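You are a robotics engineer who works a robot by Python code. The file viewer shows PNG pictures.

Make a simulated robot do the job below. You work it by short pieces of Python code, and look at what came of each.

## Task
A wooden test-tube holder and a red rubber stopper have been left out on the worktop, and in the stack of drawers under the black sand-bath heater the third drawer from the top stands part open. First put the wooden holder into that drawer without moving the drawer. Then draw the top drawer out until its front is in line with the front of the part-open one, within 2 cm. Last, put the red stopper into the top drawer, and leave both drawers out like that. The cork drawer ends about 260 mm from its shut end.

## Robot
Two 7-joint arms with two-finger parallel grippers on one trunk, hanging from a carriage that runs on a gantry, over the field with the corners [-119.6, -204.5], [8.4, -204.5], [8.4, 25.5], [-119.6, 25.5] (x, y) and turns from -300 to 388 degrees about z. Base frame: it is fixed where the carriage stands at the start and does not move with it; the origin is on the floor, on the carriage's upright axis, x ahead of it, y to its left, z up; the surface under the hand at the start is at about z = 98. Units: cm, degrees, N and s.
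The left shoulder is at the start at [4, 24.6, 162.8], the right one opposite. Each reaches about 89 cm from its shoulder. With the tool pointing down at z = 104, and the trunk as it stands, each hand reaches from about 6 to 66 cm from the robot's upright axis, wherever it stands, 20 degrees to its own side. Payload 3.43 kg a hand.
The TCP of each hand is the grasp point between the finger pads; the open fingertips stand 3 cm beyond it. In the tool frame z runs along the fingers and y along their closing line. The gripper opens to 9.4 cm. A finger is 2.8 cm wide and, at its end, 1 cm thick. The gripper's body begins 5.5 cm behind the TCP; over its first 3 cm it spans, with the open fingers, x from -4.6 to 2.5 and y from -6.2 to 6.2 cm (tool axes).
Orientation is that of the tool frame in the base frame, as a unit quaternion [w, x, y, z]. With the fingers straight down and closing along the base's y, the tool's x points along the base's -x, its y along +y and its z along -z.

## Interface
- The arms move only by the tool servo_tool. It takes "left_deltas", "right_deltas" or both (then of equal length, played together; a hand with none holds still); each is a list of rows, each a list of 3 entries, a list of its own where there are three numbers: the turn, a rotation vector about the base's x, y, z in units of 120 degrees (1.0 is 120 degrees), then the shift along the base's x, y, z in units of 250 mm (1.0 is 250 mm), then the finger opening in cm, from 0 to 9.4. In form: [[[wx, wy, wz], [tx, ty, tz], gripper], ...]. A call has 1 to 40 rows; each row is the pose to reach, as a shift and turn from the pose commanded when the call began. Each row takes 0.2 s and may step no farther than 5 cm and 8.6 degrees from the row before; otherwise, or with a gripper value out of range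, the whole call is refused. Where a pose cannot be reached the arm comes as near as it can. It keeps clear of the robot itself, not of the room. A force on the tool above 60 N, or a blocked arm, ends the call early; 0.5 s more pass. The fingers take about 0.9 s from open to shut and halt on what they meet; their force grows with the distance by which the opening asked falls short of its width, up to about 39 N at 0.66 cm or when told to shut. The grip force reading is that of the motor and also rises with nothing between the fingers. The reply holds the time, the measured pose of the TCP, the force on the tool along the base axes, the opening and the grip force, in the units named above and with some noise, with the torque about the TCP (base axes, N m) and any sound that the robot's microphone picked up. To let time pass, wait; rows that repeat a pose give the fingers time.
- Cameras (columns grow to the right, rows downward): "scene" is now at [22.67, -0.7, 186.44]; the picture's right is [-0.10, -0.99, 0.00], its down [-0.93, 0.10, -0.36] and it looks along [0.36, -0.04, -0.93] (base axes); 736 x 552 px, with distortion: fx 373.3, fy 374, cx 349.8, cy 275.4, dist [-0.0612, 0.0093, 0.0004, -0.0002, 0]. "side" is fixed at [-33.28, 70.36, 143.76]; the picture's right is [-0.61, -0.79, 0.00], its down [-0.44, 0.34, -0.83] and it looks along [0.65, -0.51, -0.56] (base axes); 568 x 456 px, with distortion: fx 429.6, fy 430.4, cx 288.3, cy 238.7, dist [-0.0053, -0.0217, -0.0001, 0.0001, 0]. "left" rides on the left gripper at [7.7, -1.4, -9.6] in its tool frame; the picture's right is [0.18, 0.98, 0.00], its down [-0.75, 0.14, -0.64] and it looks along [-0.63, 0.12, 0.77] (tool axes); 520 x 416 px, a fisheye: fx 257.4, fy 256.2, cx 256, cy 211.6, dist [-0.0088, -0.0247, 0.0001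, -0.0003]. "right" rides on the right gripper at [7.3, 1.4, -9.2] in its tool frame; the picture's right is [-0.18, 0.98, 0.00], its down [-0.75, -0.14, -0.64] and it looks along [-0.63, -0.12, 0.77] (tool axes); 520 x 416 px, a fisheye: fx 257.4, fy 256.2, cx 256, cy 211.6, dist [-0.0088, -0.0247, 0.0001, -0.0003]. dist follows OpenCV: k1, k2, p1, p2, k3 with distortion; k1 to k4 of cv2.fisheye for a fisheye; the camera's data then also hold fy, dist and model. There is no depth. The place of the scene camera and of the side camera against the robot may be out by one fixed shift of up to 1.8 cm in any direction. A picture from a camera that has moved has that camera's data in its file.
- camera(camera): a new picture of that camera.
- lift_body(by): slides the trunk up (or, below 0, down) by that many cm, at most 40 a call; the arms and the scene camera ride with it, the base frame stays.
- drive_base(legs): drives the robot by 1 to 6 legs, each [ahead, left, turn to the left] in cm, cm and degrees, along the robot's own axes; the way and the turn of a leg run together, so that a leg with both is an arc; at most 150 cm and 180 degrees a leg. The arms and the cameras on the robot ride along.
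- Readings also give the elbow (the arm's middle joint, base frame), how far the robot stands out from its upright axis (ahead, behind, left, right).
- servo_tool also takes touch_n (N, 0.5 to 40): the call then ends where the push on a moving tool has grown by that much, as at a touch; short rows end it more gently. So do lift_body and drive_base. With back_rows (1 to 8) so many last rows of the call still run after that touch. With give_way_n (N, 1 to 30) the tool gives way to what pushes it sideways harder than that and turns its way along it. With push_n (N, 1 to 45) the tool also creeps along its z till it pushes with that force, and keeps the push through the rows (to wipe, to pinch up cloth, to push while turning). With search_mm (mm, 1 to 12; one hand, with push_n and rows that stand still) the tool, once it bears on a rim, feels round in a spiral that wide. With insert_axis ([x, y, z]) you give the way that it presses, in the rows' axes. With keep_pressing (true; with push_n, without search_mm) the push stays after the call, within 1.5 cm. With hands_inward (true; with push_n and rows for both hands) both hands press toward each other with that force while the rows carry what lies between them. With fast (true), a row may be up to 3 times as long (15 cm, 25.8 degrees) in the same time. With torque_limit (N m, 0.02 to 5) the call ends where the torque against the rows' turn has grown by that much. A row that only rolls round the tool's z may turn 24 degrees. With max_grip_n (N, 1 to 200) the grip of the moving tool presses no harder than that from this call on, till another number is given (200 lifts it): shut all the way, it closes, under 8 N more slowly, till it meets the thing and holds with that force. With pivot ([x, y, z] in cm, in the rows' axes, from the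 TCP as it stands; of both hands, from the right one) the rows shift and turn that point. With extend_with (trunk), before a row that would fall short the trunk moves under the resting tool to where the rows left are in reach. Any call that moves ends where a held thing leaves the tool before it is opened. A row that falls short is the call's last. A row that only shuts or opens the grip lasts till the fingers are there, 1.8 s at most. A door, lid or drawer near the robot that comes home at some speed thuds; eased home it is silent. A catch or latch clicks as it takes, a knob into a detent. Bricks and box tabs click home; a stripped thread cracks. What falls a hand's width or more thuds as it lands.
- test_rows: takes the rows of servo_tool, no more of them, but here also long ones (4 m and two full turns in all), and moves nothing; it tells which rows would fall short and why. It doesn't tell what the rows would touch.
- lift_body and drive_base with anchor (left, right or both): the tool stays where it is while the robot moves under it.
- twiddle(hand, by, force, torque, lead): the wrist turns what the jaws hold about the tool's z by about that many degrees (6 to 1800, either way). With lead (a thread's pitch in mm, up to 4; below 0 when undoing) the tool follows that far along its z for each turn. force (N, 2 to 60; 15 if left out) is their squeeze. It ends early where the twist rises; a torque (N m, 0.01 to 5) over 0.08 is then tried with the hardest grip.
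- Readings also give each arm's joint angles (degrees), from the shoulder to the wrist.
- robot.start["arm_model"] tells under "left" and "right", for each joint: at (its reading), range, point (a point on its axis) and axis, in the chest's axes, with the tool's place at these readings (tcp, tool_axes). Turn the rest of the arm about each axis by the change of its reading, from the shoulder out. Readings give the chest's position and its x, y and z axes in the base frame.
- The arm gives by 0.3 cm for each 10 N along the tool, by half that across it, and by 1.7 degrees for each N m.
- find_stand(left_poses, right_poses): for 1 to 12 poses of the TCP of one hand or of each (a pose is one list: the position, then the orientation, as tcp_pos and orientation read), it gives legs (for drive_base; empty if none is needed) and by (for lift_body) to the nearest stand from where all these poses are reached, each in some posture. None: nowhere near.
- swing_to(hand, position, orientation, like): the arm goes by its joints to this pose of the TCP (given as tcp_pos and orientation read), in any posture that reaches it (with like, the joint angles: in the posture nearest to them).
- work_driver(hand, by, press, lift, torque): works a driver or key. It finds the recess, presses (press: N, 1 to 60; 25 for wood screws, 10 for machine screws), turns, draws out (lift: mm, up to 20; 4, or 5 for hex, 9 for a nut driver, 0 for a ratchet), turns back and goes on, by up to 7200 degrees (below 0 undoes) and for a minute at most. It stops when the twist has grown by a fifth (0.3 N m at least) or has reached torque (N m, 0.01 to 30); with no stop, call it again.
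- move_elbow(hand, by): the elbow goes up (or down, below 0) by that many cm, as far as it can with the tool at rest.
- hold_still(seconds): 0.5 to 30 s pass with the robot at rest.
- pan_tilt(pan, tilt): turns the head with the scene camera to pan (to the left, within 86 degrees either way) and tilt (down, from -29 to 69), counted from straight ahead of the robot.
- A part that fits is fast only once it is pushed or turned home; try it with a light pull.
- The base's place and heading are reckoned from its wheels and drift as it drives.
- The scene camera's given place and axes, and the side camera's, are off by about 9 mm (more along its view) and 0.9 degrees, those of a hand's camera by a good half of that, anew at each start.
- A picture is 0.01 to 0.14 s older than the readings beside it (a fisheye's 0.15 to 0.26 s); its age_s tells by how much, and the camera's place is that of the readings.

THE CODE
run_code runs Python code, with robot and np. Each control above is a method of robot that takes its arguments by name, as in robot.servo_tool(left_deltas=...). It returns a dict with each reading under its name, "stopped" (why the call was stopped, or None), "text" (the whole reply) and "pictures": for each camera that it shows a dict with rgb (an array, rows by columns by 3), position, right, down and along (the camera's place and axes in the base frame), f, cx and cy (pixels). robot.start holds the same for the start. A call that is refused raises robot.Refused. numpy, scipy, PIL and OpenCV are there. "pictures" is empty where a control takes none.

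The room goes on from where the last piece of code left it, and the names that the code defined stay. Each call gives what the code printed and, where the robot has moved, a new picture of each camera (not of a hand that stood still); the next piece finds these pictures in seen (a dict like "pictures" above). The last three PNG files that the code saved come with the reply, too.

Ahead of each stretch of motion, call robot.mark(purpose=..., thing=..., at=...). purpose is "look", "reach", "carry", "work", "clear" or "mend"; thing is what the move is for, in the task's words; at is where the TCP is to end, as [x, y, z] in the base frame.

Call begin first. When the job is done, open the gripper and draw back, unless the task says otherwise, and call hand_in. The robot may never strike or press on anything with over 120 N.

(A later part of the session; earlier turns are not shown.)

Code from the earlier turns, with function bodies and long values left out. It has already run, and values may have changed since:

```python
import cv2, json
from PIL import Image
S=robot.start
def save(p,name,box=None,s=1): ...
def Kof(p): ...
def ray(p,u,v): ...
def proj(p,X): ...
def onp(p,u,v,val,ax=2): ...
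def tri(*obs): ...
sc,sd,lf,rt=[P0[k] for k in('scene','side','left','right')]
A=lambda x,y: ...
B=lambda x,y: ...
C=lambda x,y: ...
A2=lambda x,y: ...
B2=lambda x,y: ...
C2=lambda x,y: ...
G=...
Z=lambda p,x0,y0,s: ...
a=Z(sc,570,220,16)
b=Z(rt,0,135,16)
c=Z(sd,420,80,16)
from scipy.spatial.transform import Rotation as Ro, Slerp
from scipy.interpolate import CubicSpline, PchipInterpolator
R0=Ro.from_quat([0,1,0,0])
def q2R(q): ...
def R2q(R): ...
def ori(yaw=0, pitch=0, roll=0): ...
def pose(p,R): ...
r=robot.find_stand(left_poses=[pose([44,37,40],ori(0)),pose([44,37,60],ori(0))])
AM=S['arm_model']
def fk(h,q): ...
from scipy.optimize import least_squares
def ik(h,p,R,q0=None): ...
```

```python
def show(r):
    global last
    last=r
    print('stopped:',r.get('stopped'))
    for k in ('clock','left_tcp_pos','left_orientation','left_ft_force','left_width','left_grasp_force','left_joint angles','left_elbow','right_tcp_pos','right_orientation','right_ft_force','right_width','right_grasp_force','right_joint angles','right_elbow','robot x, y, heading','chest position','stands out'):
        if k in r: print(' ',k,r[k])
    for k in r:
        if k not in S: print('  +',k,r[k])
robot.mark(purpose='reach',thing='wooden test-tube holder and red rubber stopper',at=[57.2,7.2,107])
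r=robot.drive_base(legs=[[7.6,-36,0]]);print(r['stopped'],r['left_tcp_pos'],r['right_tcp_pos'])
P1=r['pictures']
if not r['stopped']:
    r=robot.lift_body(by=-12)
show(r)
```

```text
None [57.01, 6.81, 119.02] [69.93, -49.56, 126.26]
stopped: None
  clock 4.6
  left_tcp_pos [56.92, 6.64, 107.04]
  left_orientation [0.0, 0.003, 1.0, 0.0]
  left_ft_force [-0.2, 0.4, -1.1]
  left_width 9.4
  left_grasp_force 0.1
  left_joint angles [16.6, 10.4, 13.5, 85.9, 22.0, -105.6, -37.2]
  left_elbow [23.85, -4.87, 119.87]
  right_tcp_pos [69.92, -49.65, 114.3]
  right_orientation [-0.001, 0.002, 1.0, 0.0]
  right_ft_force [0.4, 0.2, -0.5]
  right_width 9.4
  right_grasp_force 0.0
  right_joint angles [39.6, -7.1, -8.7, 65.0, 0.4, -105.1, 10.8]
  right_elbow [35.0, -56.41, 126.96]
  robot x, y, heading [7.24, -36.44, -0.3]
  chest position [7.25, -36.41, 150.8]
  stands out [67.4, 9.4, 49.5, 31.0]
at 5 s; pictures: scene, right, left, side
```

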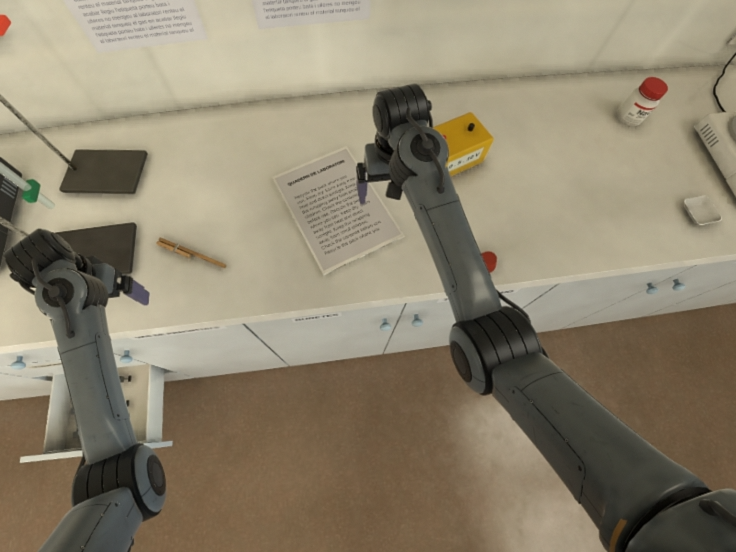

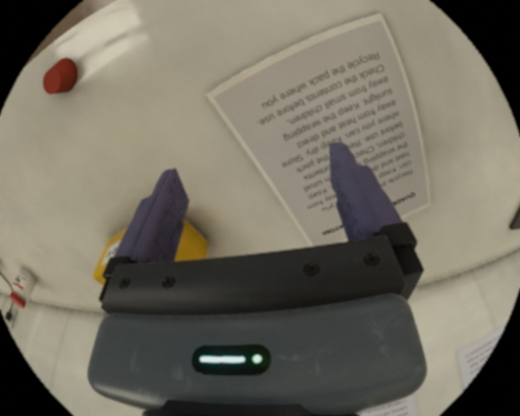

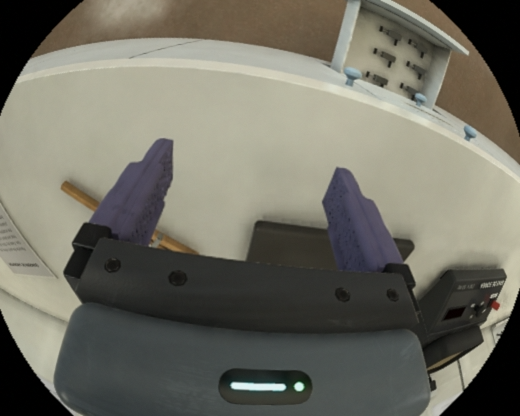

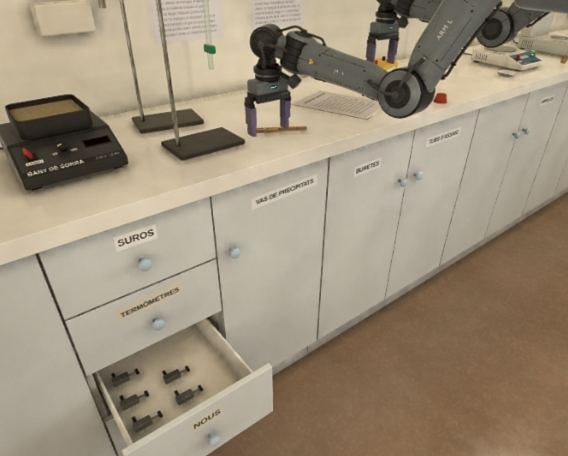

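```python
P2=dict(seen)
print('stopper',onp(P2['right'],61,76,99.2),tri((P2['right'],61,76),b(220,325),c(335,290)))
print('tail',onp(P2['left'],64,185,98), onp(P2['scene'],226,267,98), onp(P2['scene'],159,241,98))
def smooth(u): return u*u*(3-2*u)
def mkrows(h,wps,n,st=None):
    """wps: list of (pos,R,grip); one flowing path from the present pose through them"""
    st=st or last
    p0=np.array(st[h+'_tcp_pos']);Rs=q2R(st[h+'_orientation'])
    P=[p0]+[np.array(w[0],float) for w in wps]
    V=[np.zeros(3)]+[(w[1]*Rs.inv()).as_rotvec() for w in wps]
    Gs=[GR[h]]+[w[2] for w in wps]
    d=[max(np.linalg.norm(P[i+1]-P[i]),np.degrees(np.linalg.norm(V[i+1]-V[i]))*0.4,1e-3) for i in range(len(wps))]
    s=np.r_[0,np.cumsum(d)];s/=s[-1]
    fp=PchipInterpolator(s,np.array(P));fv=PchipInterpolator(s,np.array(V));fg=PchipInterpolator(s,Gs)
    rows=[]
    for i in range(1,n+1):
        u=smooth(i/n)
        rows.append([(np.degrees(fv(u))/120).tolist(),((fp(u)-p0)/25).tolist(),float(np.clip(fg(u),0,9.4))])
    return rows
GR={'left':9.4,'right':9.4}
def go(n,left=None,right=None,test=False,**kw):
    a={}
    if left: a['left_deltas']=mkrows('left',left,n)
    if right: a['right_deltas']=mkrows('right',right,n)
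    if test:
        for k,v in a.items():
            T=np.array([[0,0,0]]+[x[1] for x in v])*25;W=np.array([[0,0,0]]+[x[0] for x in v])*120
            print(k,'max step',np.linalg.norm(np.diff(T,axis=0),axis=1).max().round(2),np.linalg.norm(np.diff(W,axis=0),axis=1).max().round(2))
        print(robot.test_rows(**a)['text']);return
    r=robot.servo_tool(**a,**kw)
    if left: GR['left']=left[-1][2]
    if right: GR['right']=right[-1][2]
    show(r);return r
go(14,left=[([70.2,-3.7,105.5],ori(62),5.5)],right=[([58.8,-71,108],ori(0),8.5)],test=True)
go(14,left=[([70.2,-3.7,105.5],ori(62),5.5),([70.2,-3.7,100],ori(62),5.5)],right=[([58.8,-71,108],ori(0),8.5),([58.8,-71,100.5],ori(0),8.5)],test=True)
```

```text
stopper [ 58.95943318 -69.96785103  99.2       ] (array([ 58.51, -71.5 ,  97.85]), [0.34, 0.21, 0.53])
tail [ 64.82876472 -13.01540861  98.        ] [ 64.46806532 -13.1121641   98.        ] [72.76845084  2.68023859 98.        ]
left_deltas max step 1.8 6.63
right_deltas max step 2.65 0.03
left hand would fall short: row 5, 6, 7, 8, 9, 10, 11, 12, 13, 14 (row 5: the arm would meet the robot's body; short by 1.5 cm and 5.0 degrees; another posture of the arm reaches the last pose; with extend_with the robot looks for a place from which the rows are in reach)
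right hand would fall short: row 8, 9, 10, 11, 12, 13, 14 (row 8: the arm would meet the robot's body; short by 2.6 cm and 0.0 degrees; another posture of the arm reaches the last pose; with extend_with the robot looks for a place from which the rows are in reach)
left_deltas max step 2.66 9.86
right_deltas max step 4.0 0.04
left hand would fall short: row 3, 4, 5, 6, 7, 8, 9, 10, 11, 12, 13, 14 (row 3: the arm would meet the robot's body; short by 2.2 cm and 8.0 degrees; another posture of the arm reaches the last pose; with extend_with the robot looks for a place from which the rows are in reach)
right hand would fall short: row 4, 5, 6, 7, 8, 9, 10, 11 (row 4: the arm would meet the robot's body; short by 0.8 cm and 0.0 degrees; another posture of the arm reaches the last pose; with extend_with the robot looks for a place from which the rows are in reach)
at 5 s; pictures: scene, side
```

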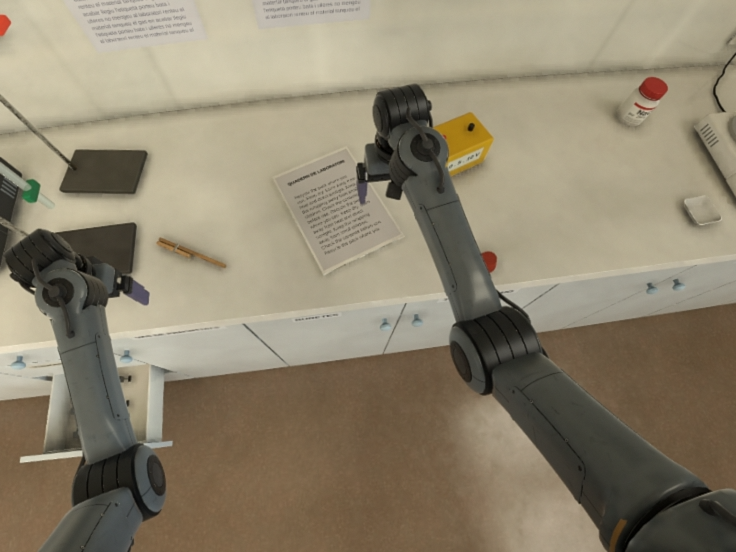

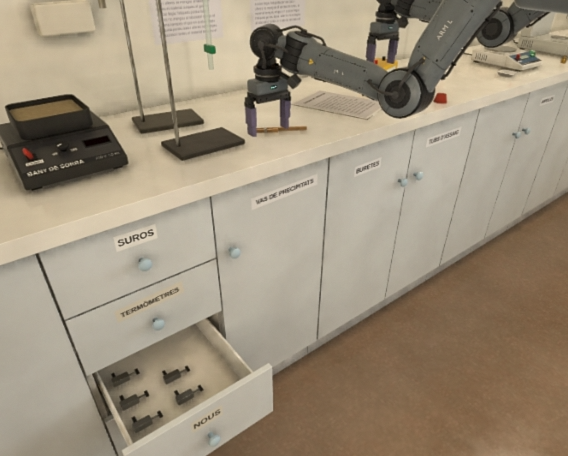

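```python
def ori2(yaw=0,pitch=0,roll=0):
    # yaw first, then lean about the base axes
    return Ro.from_euler('y',-pitch,degrees=True)*Ro.from_euler('x',roll,degrees=True)*Ro.from_euler('z',yaw,degrees=True)*R0
for pt in (6,10,15):
    print('--',pt)
    go(14,left=[([70.0,-3.7,105],ori2(62,pt),5.5)],right=[([58.3,-70.8,107],ori2(0,pt),8.5)],test=True)
    go(24,left=[([70.0,-3.7,105],ori2(62,pt),5.5),([70,-3.7,100],ori(62),5.5)],right=[([58.3,-70.8,107],ori2(0,pt),8.5),([58.8,-71,100.5],ori(0),8.5)],test=True)
```

```text
-- 6
left_deltas max step 1.79 6.66
right_deltas max step 2.68 0.65
every row is in reach
left_deltas max step 1.53 5.73
right_deltas max step 2.28 1.37
right hand would fall short: row 8, 9, 10, 11, 12, 13, 14, 15, 16, 17, 18 (row 8: the arm would meet the robot's body; short by 2.3 cm and 1.0 degrees; another posture of the arm reaches the last pose; with extend_with the robot looks for a place from which the rows are in reach)
-- 10
left_deltas max step 1.79 6.71
right_deltas max step 2.68 1.08
every row is in reach
left_deltas max step 1.53 5.76
right_deltas max step 2.28 2.28
right hand would fall short: row 9, 10, 11, 12, 13, 14, 15 (row 9: the arm would meet the robot's body; short by 2.0 cm and 1.0 degrees; another posture of the arm reaches the last pose; with extend_with the robot looks for a place from which the rows are in reach)
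-- 15
left_deltas max step 1.79 6.8
right_deltas max step 2.68 1.61
every row is in reach
left_deltas max step 1.57 5.97
right_deltas max step 2.28 3.42
every row is in reach
at 5 s; pictures: scene, side
```

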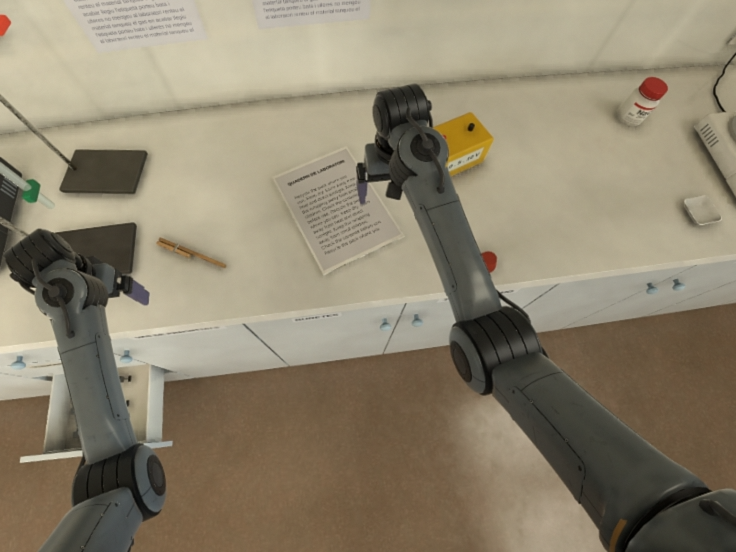

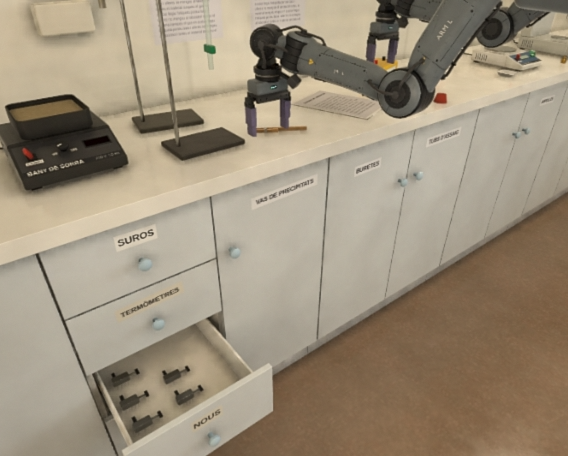

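```python
robot.mark(purpose='reach',thing='wooden test-tube holder and red rubber stopper',at=[69.8,-3.7,105])
r=go(13,left=[([69.8,-3.7,105],ori2(62,8),5.0)],right=[([56.8,-70.8,107],ori2(0,15),8.5)])
```

```text
stopped: stopped in row 4 (right hand): the arm was blocked (arm near the robot's body); the commanded pose is now the measured one
  clock 6.1
  left_tcp_pos [57.87, 5.99, 106.93]
  left_orientation [0.003, -0.04, 0.999, -0.004]
  left_ft_force [-0.3, 0.7, -0.2]
  left_width 8.36
  left_grasp_force 0.0
  left_joint angles [18.1, 11.1, 9.7, 83.5, 31.2, -105.2, -38.2]
  left_elbow [24.49, -4.59, 120.23]
  right_tcp_pos [68.83, -51.4, 113.75]
  right_orientation [0.012, 0.001, 1.0, -0.002]
  right_ft_force [0.4, -0.2, -0.6]
  right_width 9.4
  right_grasp_force 0.0
  right_joint angles [36.1, -5.6, -8.1, 70.1, -0.1, -105.3, 9.9]
  right_elbow [33.27, -57.22, 125.31]
  robot x, y, heading [7.24, -36.44, -0.3]
  chest position [7.24, -36.43, 150.81]
  stands out [66.2, 9.4, 48.3, 30.9]
  + left joints allow a turn about the tool's z of [210.0, 0.0]
  + right joints allow a turn about the tool's z of [230.0, 0.0]
  + stops so far 1
  + stopped in row 4 (right hand) the arm was blocked (arm near the robot's body); the commanded pose is now the measured one
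at 6 s; pictures: scene, right, left, side
```

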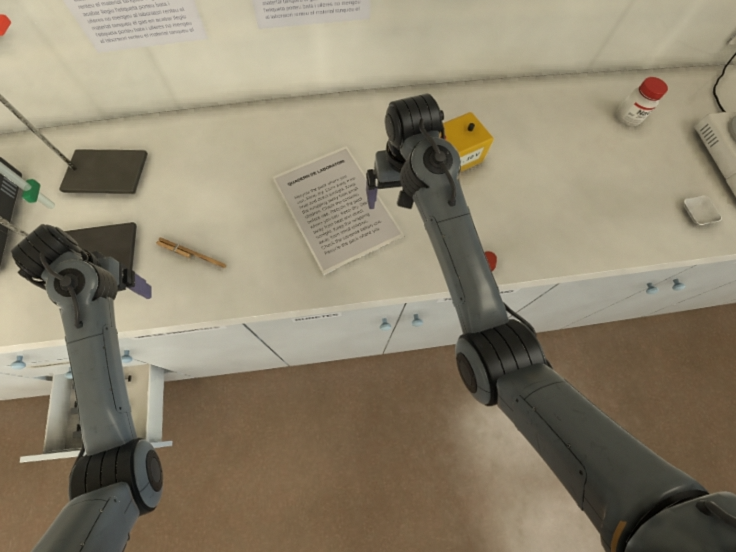

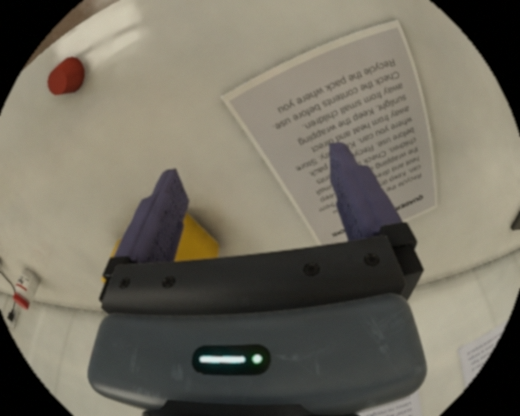

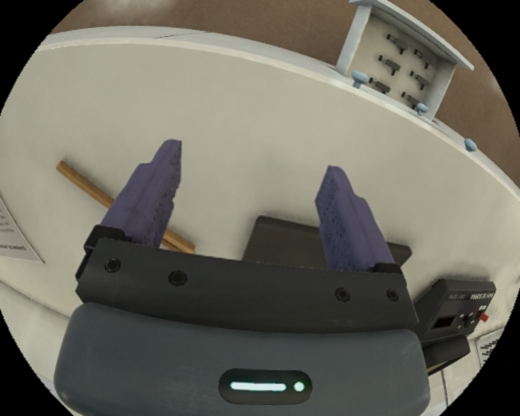

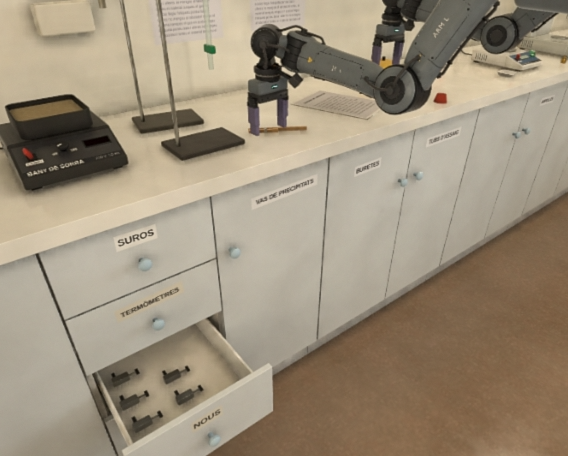

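```python
GR={'left':last['left_width'],'right':last['right_width']}
def sim(h,wps,n,st=None,every=1):
    st=st or last
    rows=mkrows(h,wps,n,st);q=st[h+'_joint angles'];ch=np.array(st['chest position']);Rc=Ro.from_euler('z',st['robot x, y, heading'][2],degrees=True)
    p0=np.array(st[h+'_tcp_pos']);Rs=q2R(st[h+'_orientation']);out=[]
    for w,t,g in rows:
        p=p0+np.array(t)*25;R=Ro.from_rotvec(np.radians(np.array(w)*120))*Rs
        q,e,el=ik(h,Rc.inv().apply(p-ch),Rc.inv()*R,q);out.append((q,e,el+ch))
    print(h,'j6',[int(o[0][5]) for o in out][::every],'maxerr',max(o[1] for o in out),'end',out[-1][0],'elbow',out[-1][2].round(0))
    return out
L=[([61.3,4.0,106.8],ori2(14,8),7.5),([69.8,-3.7,105],ori2(62,8),5.0)]
Rr=[([68,-55.5,112],ori2(0,11),9.2),([56.3,-70.8,107],ori2(0,20),8.5)]
sim('left',L,13);sim('right',Rr,13)
go(13,left=L,right=Rr,test=True)
```

```text
left j6 [-105, -102, -99, -97, -95, -94, -92, -89, -87, -85, -83, -81, -81] maxerr 0.0 end [ 39.  -3.  10.  55.  54. -81.   1.] elbow [ 35. -12. 126.]
right j6 [-105, -102, -99, -97, -95, -93, -91, -90, -89, -88, -88, -88, -88] maxerr 0.0 end [  4.  -6.  21. 105. -11. -88. -11.] elbow [ 16. -58. 118.]
left_deltas max step 1.83 6.75
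right_deltas max step 2.79 3.96
every row is in reach
at 6 s; pictures: scene, side
```

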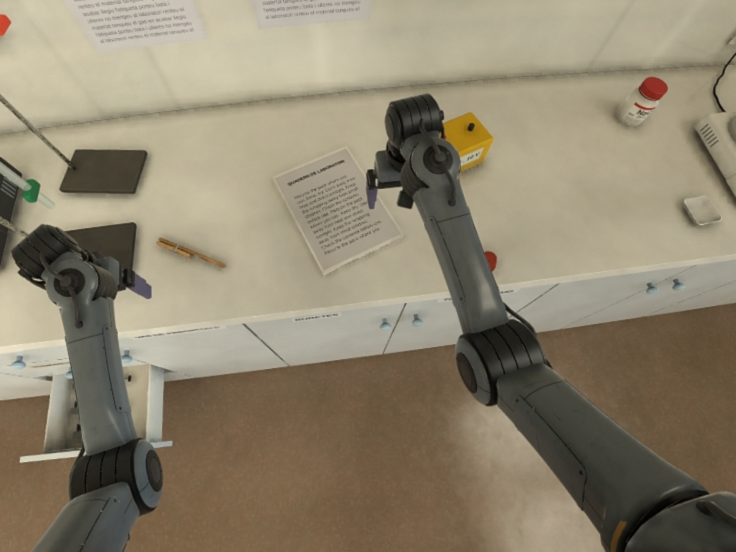

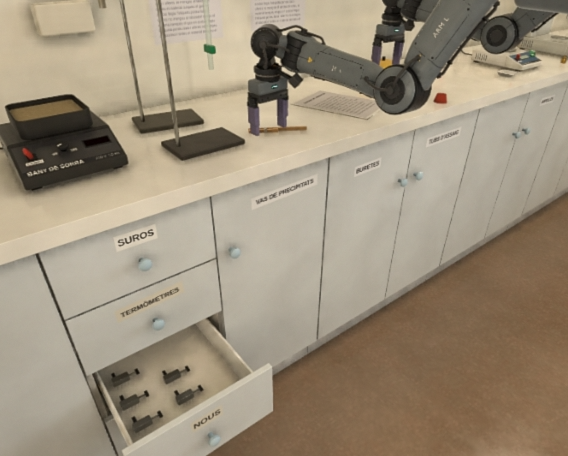

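```python
L=[([61.3,4.0,106.8],ori2(14,6),7.5),([69.8,-3.7,105],ori2(62,3),5.0)]
sim('left',L,13)
robot.mark(purpose='reach',thing='wooden test-tube holder and red rubber stopper',at=[69.8,-3.7,105])
r=go(13,left=L,right=Rr)
```

```text
left j6 [-105, -103, -100, -98, -97, -95, -93, -91, -89, -88, -86, -85, -85] maxerr 0.0 end [ 42.  -0.   6.  49.  52. -85.   6.] elbow [ 36. -11. 128.]
stopped: None
  clock 9.3
  left_tcp_pos [70.02, -3.74, 104.97]
  left_orientation [0.024, -0.515, 0.857, -0.011]
  left_ft_force [-0.4, -0.7, -0.1]
  left_width 4.95
  left_grasp_force 0.0
  left_joint angles [41.8, -0.4, 5.6, 48.2, 51.6, -84.7, 6.7]
  left_elbow [36.32, -11.53, 127.52]
  right_tcp_pos [56.55, -70.7, 107.11]
  right_orientation [0.175, -0.001, 0.985, 0.001]
  right_ft_force [0.1, 0.4, -0.2]
  right_width 8.61
  right_grasp_force 0.1
  right_joint angles [4.6, -5.9, 21.0, 104.6, -10.7, -88.0, -11.4]
  right_elbow [16.83, -58.57, 117.42]
  robot x, y, heading [7.24, -36.44, -0.3]
  chest position [7.24, -36.41, 150.81]
  stands out [67.7, 9.4, 38.2, 40.0]
  + left joints allow a turn about the tool's z of [360.0, -260.0]
  + right joints allow a turn about the tool's z of [260.0, -220.0]
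  + stops so far 1
at 9 s; pictures: scene, right, left, side
```

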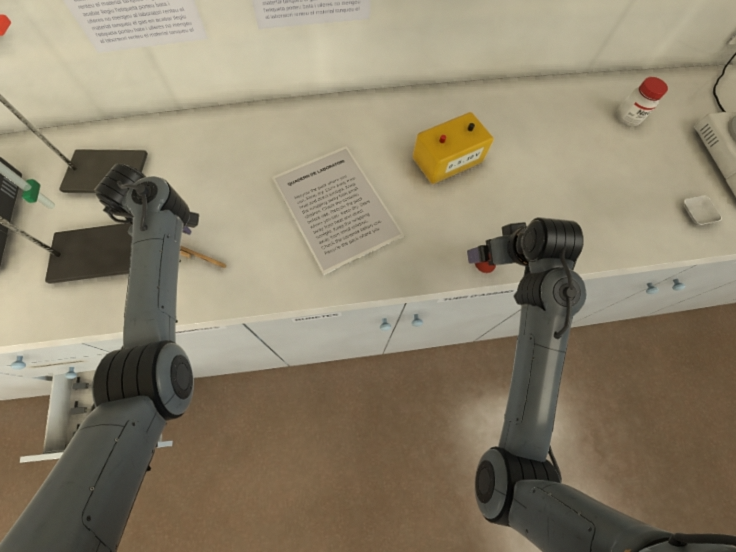

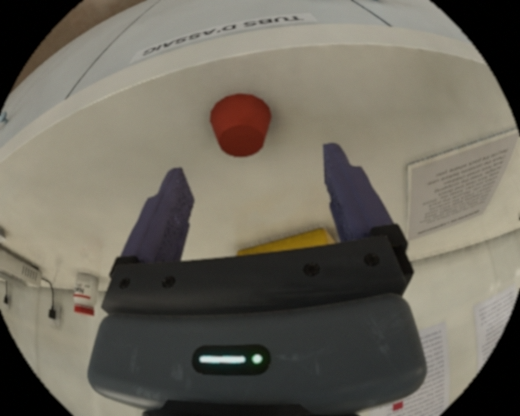

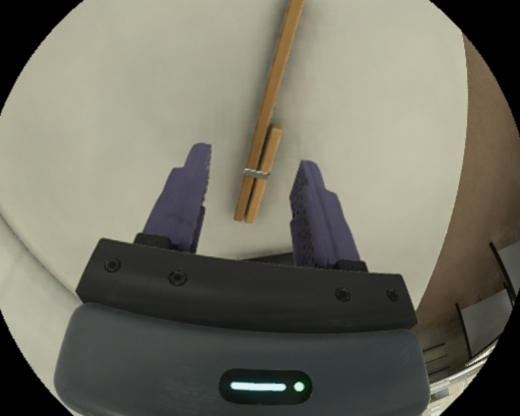

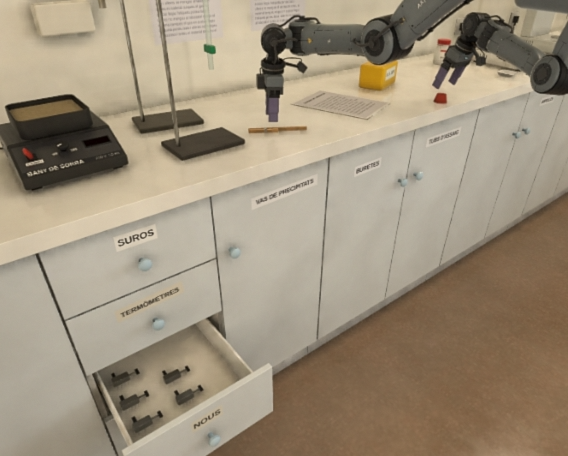

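```python
P3=dict(seen);st3=last
def overlay(p,name,box,s,pts=(),lines=()):
    im=np.array(Image.fromarray(np.asarray(p['rgb']).astype(np.uint8)).crop(box).resize(((box[2]-box[0])*s,(box[3]-box[1])*s),Image.BICUBIC))
    T=lambda X:[(int((u-box[0]+.5)*s),int((v-box[1]+.5)*s)) for u,v in proj(p,X)]
    if len(pts):
        for q in T(pts): cv2.circle(im,q,3,(0,255,0),-1)
    for l in lines:
        l=np.array(l,float);d=np.vstack([np.linspace(l[i],l[i+1],10) for i in range(len(l)-1)])
        cv2.polylines(im,[np.array(T(d),np.int32)],False,(0,255,255),1)
    Image.fromarray(im).save(name)
def tips(h,st):
    p=np.array(st[h+'_tcp_pos']);R=q2R(st[h+'_orientation']);w=st[h+'_width']/2
    return [p+R.apply([x,y,3]) for y in(-w,w) for x in(-0.7,0,0.7)]
overlay(P3['left'],'a.png',(170,90,350,240),6,tips('left',last))
overlay(P3['right'],'b.png',(150,70,370,220),5,tips('right',last))
save(P2['right'],'c.png',(30,45,95,105),12)
```

```text
at 9 s; pictures: a.png, b.png, c.png
```

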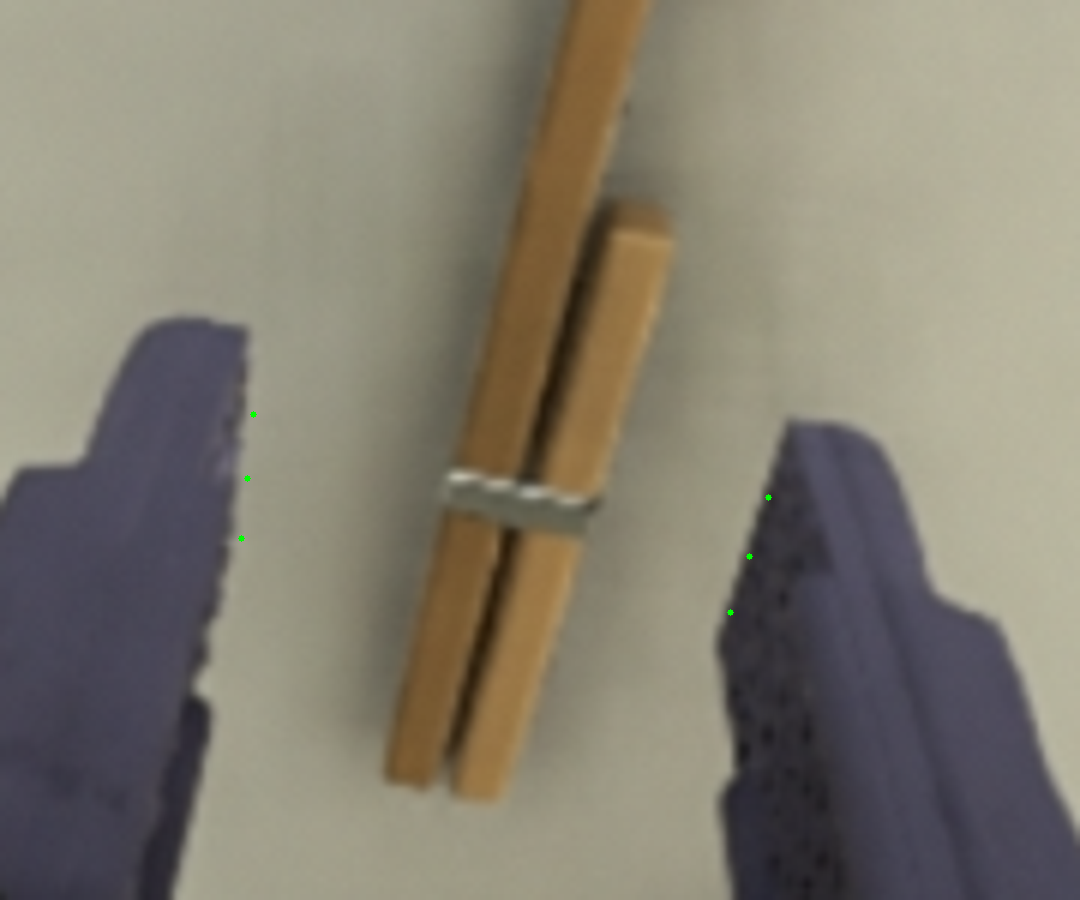

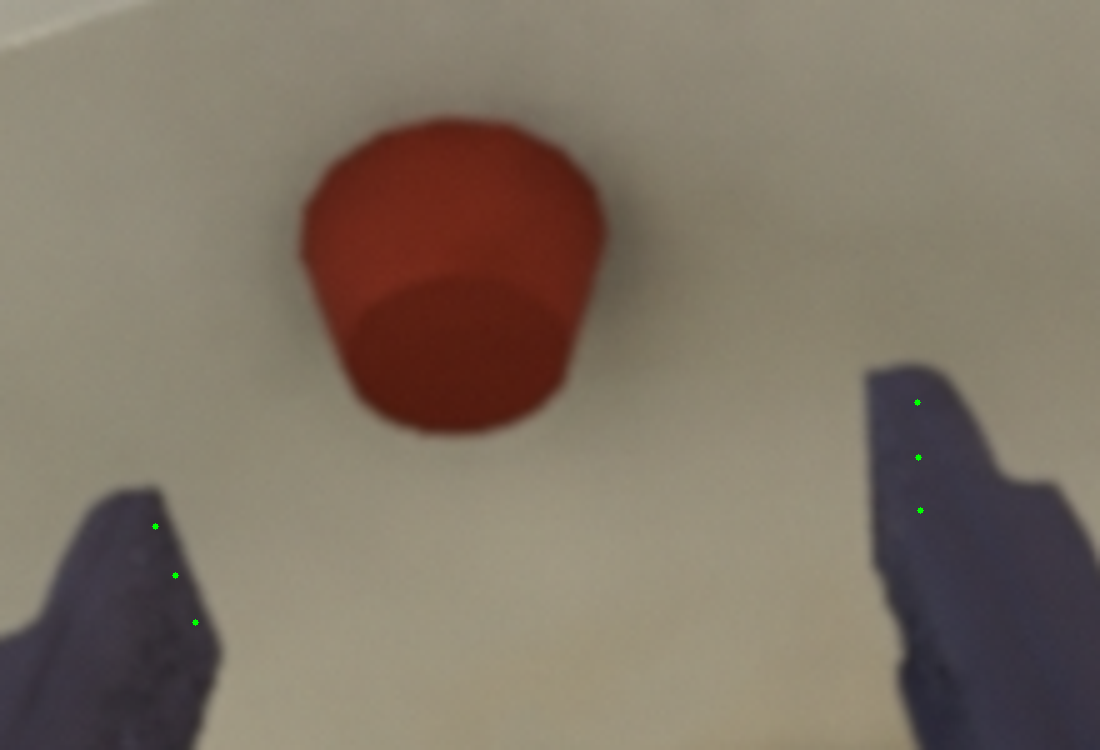

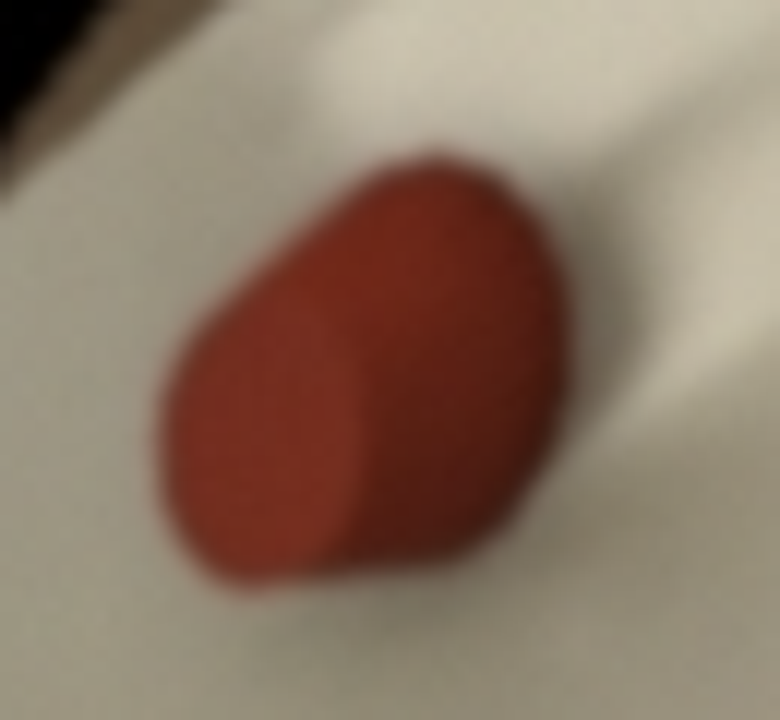

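```python
l=Z(P3['left'],170,90,6);rr=Z(P3['right'],150,70,5);r2=Z(P2['right'],30,45,12)
print('head',tri(l(443,792),B2(918,447),C2(69,248)))
print('short',tri(l(642,237),B2(562,262),C2(213,245)))
print('spring',tri(l(520,505),B2(718,360),C2(153,245)))
print('head L2',tri(l(478,797),(P2['left'],200,255)))
for z in (98.2,98.6):
    h=onp(*l(443,792),z);s_=onp(*l(642,237),z);e1=onp(*l(408,783),z);e2=onp(P3['left'],297,1,z)
    print(z,'head',h.round(2),'short end',s_.round(2),'spring',onp(*l(520,505),z).round(2),'dir',np.degrees(np.arctan2(*(e1-e2)[1::-1])).round(1))
    u=onp(*l(490,325),z);v=onp(*l(645,350),z);print(' grip',((u+v)/2).round(2),np.linalg.norm(u-v))
print('top',tri(rr(456,355),r2(262,440)))
print('bottom',tri(rr(453,235),r2(440,360)))
for z in(97.2,97.6):
    u=onp(*rr(300,245),z);v=onp(*rr(607,225),z);w=onp(*rr(452,117),z);print(u.round(2),v.round(2),w.round(2),np.linalg.norm(u-v))
def intool(h,st,p,u,v):
    o,d=ray(p,u,v);R=q2R(st[h+'_orientation']);o=R.inv().apply(o-np.array(st[h+'_tcp_pos']));d=R.inv().apply(d);return (o+d*(3-o[2])/d[2]).round(2)
print('L tips',intool('left',last,*l(247,327)),intool('left',last,*l(788,420)),intool('left',last,*l(716,645)))
print('R tips',intool('right',last,*rr(160,488)),intool('right',last,*rr(222,655)),intool('right',last,*rr(866,373)),intool('right',last,*rr(873,560)))
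```

```text
head (array([73.35,  2.41, 98.35]), [0.26, 0.39, 0.18])
short (array([68.53, -4.86, 98.29]), [0.2, 0.33, 0.19])
spring (array([70.86, -1.92, 98.34]), [0.26, 0.31, 0.1])
head L2 (array([72.84,  3.08, 97.88]), [0.28, 0.28])
98.2 head [73.42  2.87 98.2 ] short end [68.46 -4.63 98.2 ] spring [70.86 -1.54 98.2 ] dir 59.7
 grip [69.62 -3.63 98.2 ] 1.8284879874964182
98.6 head [73.26  2.53 98.6 ] short end [68.42 -4.8  98.6 ] spring [70.77 -1.78 98.6 ] dir 59.7
 grip [69.56 -3.82 98.6 ] 1.7834790524195927
top (array([ 58.95, -71.61,  99.78]), [0.3, 0.3])
bottom (array([ 59.04, -71.56,  96.8 ]), [0.37, 0.37])
[ 58.64 -74.15  97.2 ] [ 59.4 -69.4  97.2] [ 56.85 -71.32  97.2 ] 4.815460052489578
[ 58.34 -74.03  97.6 ] [ 59.08 -69.4   97.6 ] [ 56.59 -71.27  97.6 ] 4.695597947884975
L tips [ 1.6  -2.62  3.  ] [1.56 2.44 3.  ] [-1.13  2.44  3.  ]
R tips [ 1.17 -4.07  3.  ] [-1.25 -4.14  3.  ] [1.13 3.76 3.  ] [-1.3   3.73  3.  ]
at 9 s; pictures: none, as the robot has not moved
```

```python
L=[([69.75,-3.3,102.3],ori2(60,0),5.0),([69.75,-3.3,100.4],ori2(60,0),5.0)]
Rr=[([57.1,-71.3,103.6],ori2(0,20),8.5),([57.4,-71.3,101.2],ori2(0,20),8.5)]
sim('left',L,10);sim('right',Rr,10)
robot.mark(purpose='reach',thing='wooden test-tube holder and red rubber stopper',at=[69.75,-3.3,100.4])
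r=go(12,left=L,right=Rr,touch_n=4)
```

```text
left j6 [-85, -84, -84, -83, -82, -81, -79, -78, -77, -77] maxerr 0.0 end [ 45.  -0.  12.  36.  42. -77.  11.] elbow [ 37. -11. 129.]
right j6 [-88, -87, -86, -85, -84, -82, -81, -80, -79, -79] maxerr 0.0 end [  4.  -4.  20.  95. -11. -79. -11.] elbow [ 17. -59. 117.]
stopped: stopped in row 11 (left hand): the force on the tool changed by as much as was asked; the commanded pose now lies on the row's line, as far along as the tool got
  clock 12.5
  left_tcp_pos [69.64, -3.42, 100.93]
  left_orientation [-0.001, -0.502, 0.865, -0.002]
  left_ft_force [-0.2, -0.3, -0.4]
  left_width 4.95
  left_grasp_force 0.0
  left_joint angles [44.4, -0.6, 11.2, 37.8, 43.7, -78.5, 9.8]
  left_elbow [37.17, -11.56, 128.76]
  right_tcp_pos [57.08, -71.38, 101.87]
  right_orientation [0.171, 0.001, 0.985, 0.001]
  right_ft_force [-0.9, 0.4, -0.1]
  right_width 8.61
  right_grasp_force 0.1
  right_joint angles [4.5, -4.4, 21.2, 95.9, -10.3, -80.2, -11.6]
  right_elbow [16.89, -59.46, 117.52]
  robot x, y, heading [7.24, -36.44, -0.3]
  chest position [7.25, -36.42, 150.81]
  stands out [67.6, 9.4, 38.8, 40.7]
  + left joints allow a turn about the tool's z of [290.0, -190.0]
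  + right joints allow a turn about the tool's z of [100.0, -270.0]
  + stops so far 1
  + stopped in row 11 (left hand) the force on the tool changed by as much as was asked; the commanded pose now lies on the row's line, as far along as the tool got
at 12 s; pictures: scene, right, left, side
```

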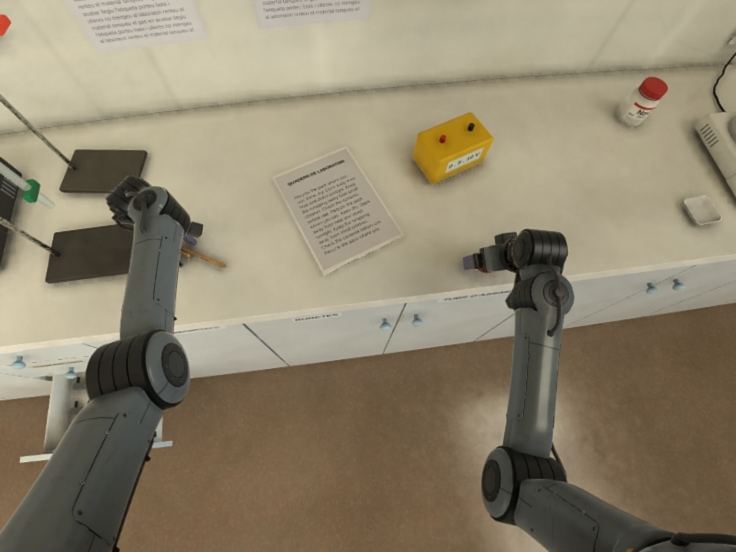

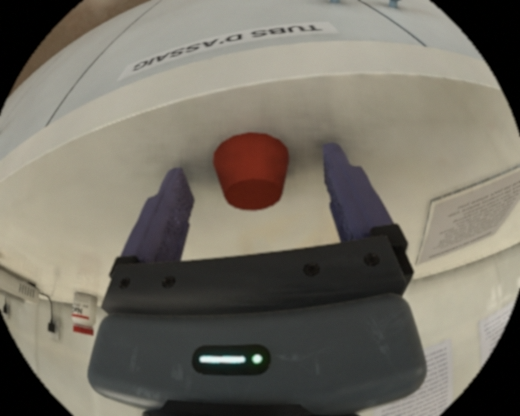

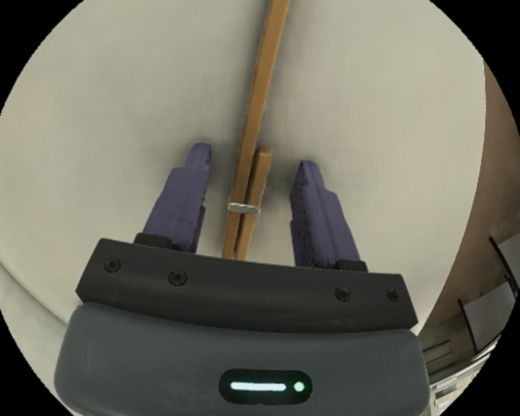

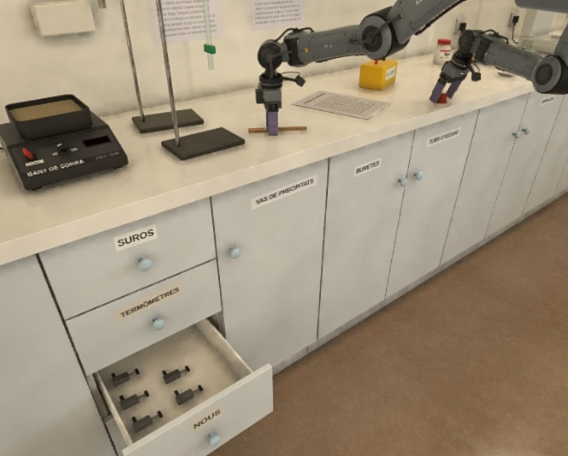

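```python
P4=dict(seen);st4=last
overlay(P4['left'],'a.png',(170,110,350,270),6,tips('left',last))
overlay(P4['right'],'b.png',(150,100,370,250),5,tips('right',last))
save(P4['side'],'c.png',(235,70,475,150),5)
print(tri(l(520,505),(P4['left'],244,208)),tri(l(642,237),(P4['left'],265,153)))
print(tri(rr(456,355),(P4['right'],253,194)),tri(rr(456,355),(P4['right'],253,194),r2(262,440)))
```

```text
(array([70.72, -2.18, 99.17]), [0.11, 0.11]) (array([68.51, -5.  , 98.94]), [0.14, 0.14])
(array([ 59.41, -71.89,  99.62]), [0.02, 0.02]) (array([ 58.97, -71.7 ,  99.81]), [0.22, 0.18, 0.39])
at 12 s; pictures: a.png, b.png, c.png
```

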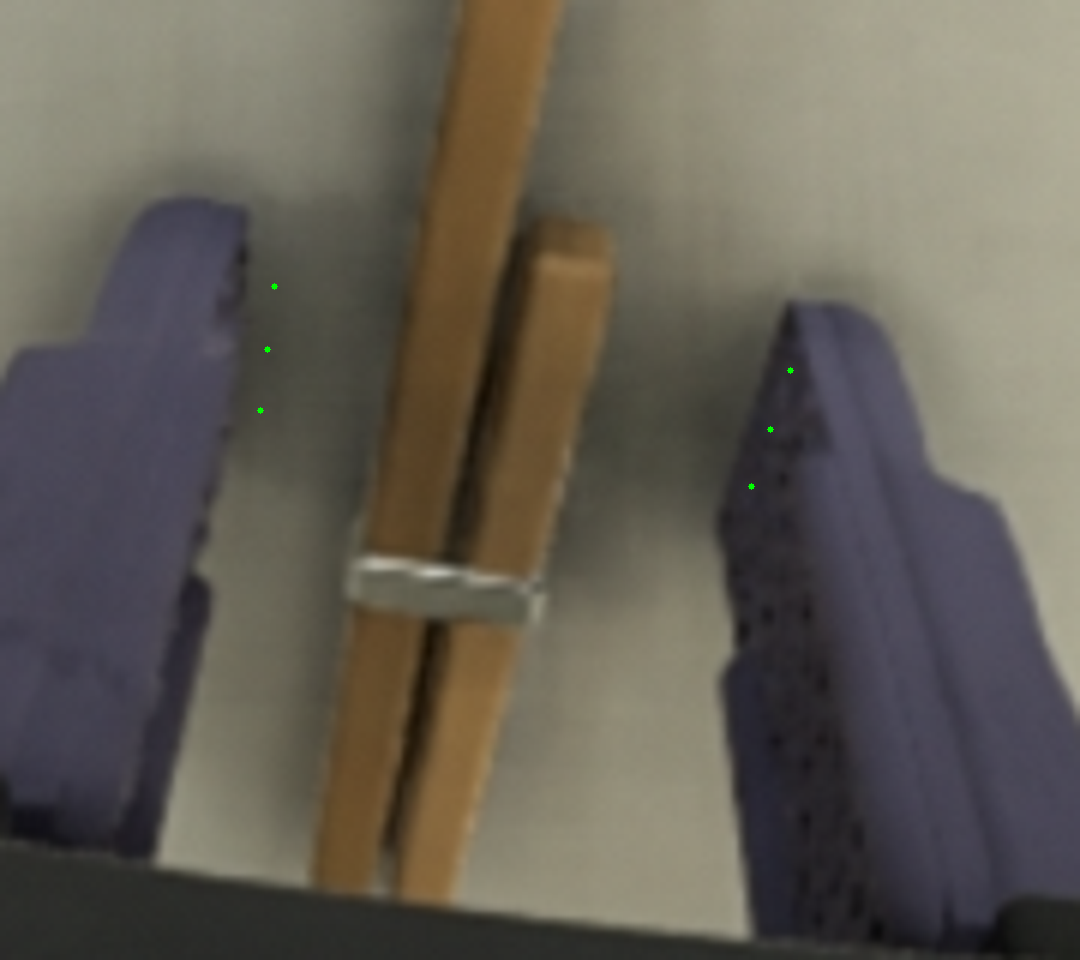

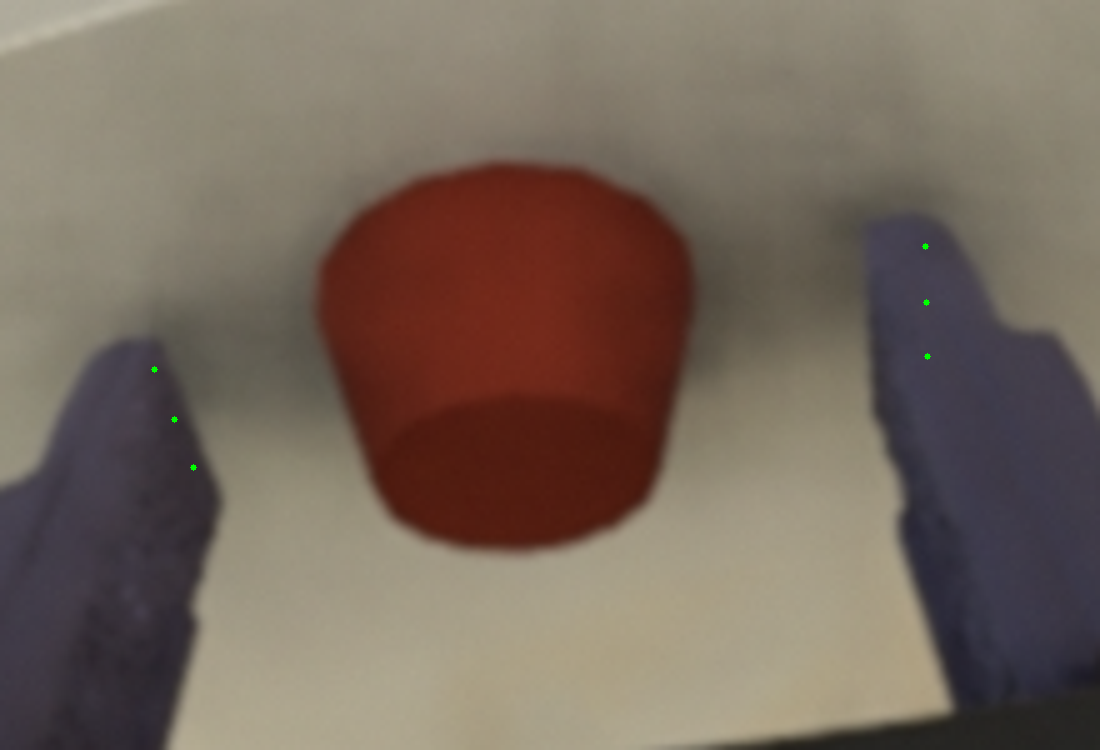

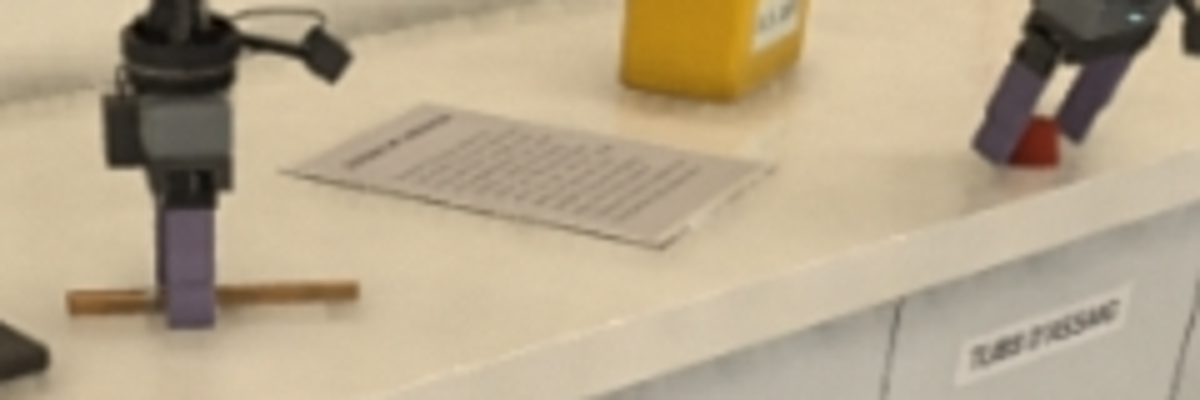

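```python
robot.mark(purpose='reach',thing='wooden test-tube holder and red rubber stopper',at=[69.7,-3.4,101.0])
z=[0,0,0]
dl=[0.05/25,0,0.05/25];dr=[0.3/25,-0.1/25,-0.4/25]
r=robot.servo_tool(left_deltas=[[z,dl,4.0],[z,dl,3.0],[z,dl,0]],right_deltas=[[z,dr,7.5],[z,dr,6.2],[z,dr,0]],max_grip_n=16)
GR={'left':0,'right':0};show(r)
```

```text
stopped: None
  clock 15.1
  left_tcp_pos [69.69, -3.37, 100.93]
  left_orientation [-0.001, -0.499, 0.867, -0.002]
  left_ft_force [-0.9, -0.2, 0.1]
  left_width 1.67
  left_grasp_force 13.0
  left_joint angles [44.5, -0.6, 11.2, 37.6, 43.3, -78.4, 9.7]
  left_elbow [37.17, -11.56, 128.76]
  right_tcp_pos [57.4, -71.41, 101.49]
  right_orientation [0.171, 0.0, 0.985, 0.001]
  right_ft_force [-0.2, -0.3, 0.5]
  right_width 4.55
  right_grasp_force 14.7
  right_joint angles [5.0, -4.0, 20.9, 94.9, -10.1, -79.7, -11.5]
  right_elbow [17.17, -59.66, 117.27]
  robot x, y, heading [7.24, -36.44, -0.3]
  chest position [7.25, -36.41, 150.81]
  stands out [67.7, 9.4, 38.9, 39.7]
  + left_mean force [-0.1, 0.0, -0.06]
  + right_mean force [0.11, 0.1, 0.11]
  + left joints allow a turn about the tool's z of [290.0, -190.0]
  + right joints allow a turn about the tool's z of [90.0, -270.0]
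  + stops so far 1
at 15 s; pictures: scene, right, left, side
```

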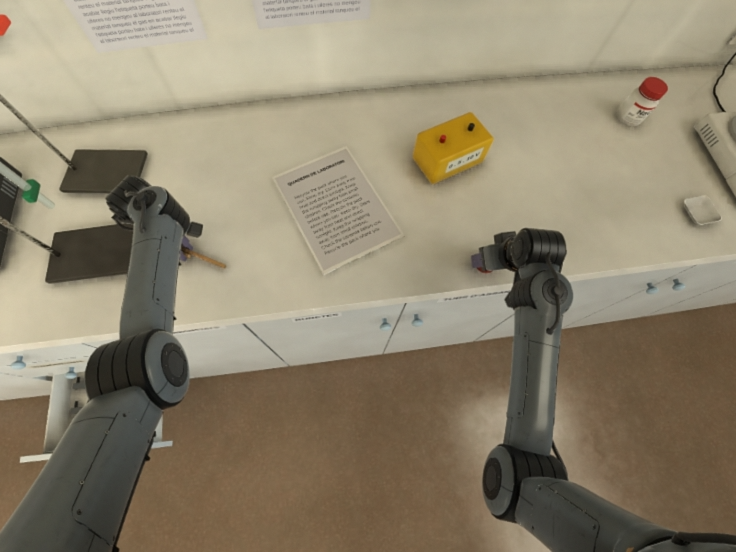

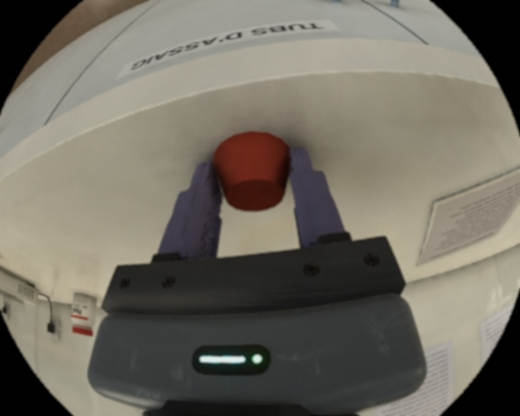

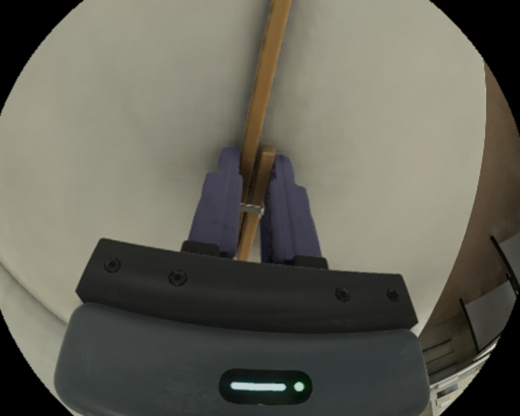

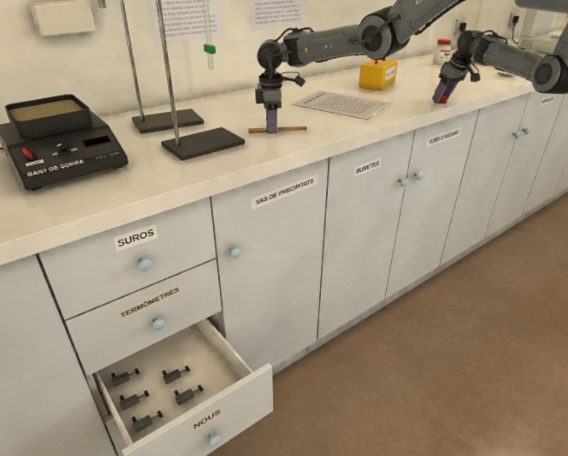

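```python
P5=dict(seen);st5=last
L=[([69.0,-4,105],ori2(58,2),0),([61,-13,106.5],ori2(30,10),0),([50.5,-22,106],ori2(0,17),0)]
Rr=[([57,-71.3,105],ori2(0,20),0),([52,-68,106],ori2(0,22),0)]
sim('left',L,18);sim('right',Rr,18)
go(18,left=L,right=Rr,test=True)
ch=np.array([-1,23,110.8])
print(ik('left',np.array([43.5,37.3,40.3])-ch,ori2(0),[-3,-10,-5,110,20,-90,0]),ik('left',np.array([43,37.3,58])-ch,ori2(0),[-3,-10,-5,110,20,-90,0]))
```

```text
left j6 [-79, -81, -85, -88, -90, -92, -95, -96, -97, -97, -96, -96, -95, -94, -93, -93, -92, -92] maxerr 0.0 end [  3.  13. -36. 110.  52. -92. -13.] elbow [ 15.  -6. 118.]
right j6 [-80, -80, -81, -82, -83, -84, -85, -85, -85, -85, -86, -85, -85, -85, -85, -85, -85, -84] maxerr 0.0 end [ -5.  -9.  18. 113. -10. -84. -10.] elbow [ 11. -57. 117.]
left_deltas max step 2.93 7.09
right_deltas max step 0.84 0.26
every row is in reach
(array([ 13.,  -7.,  -8.,  48.,  11., -62.,  -0.]), 0.0, array([ 15.,  20., -32.])) (array([  4.,   0., -19.,  91.,  16., -95.,   2.]), 0.0, array([  9.,  24., -34.]))
at 15 s; pictures: scene, side
```

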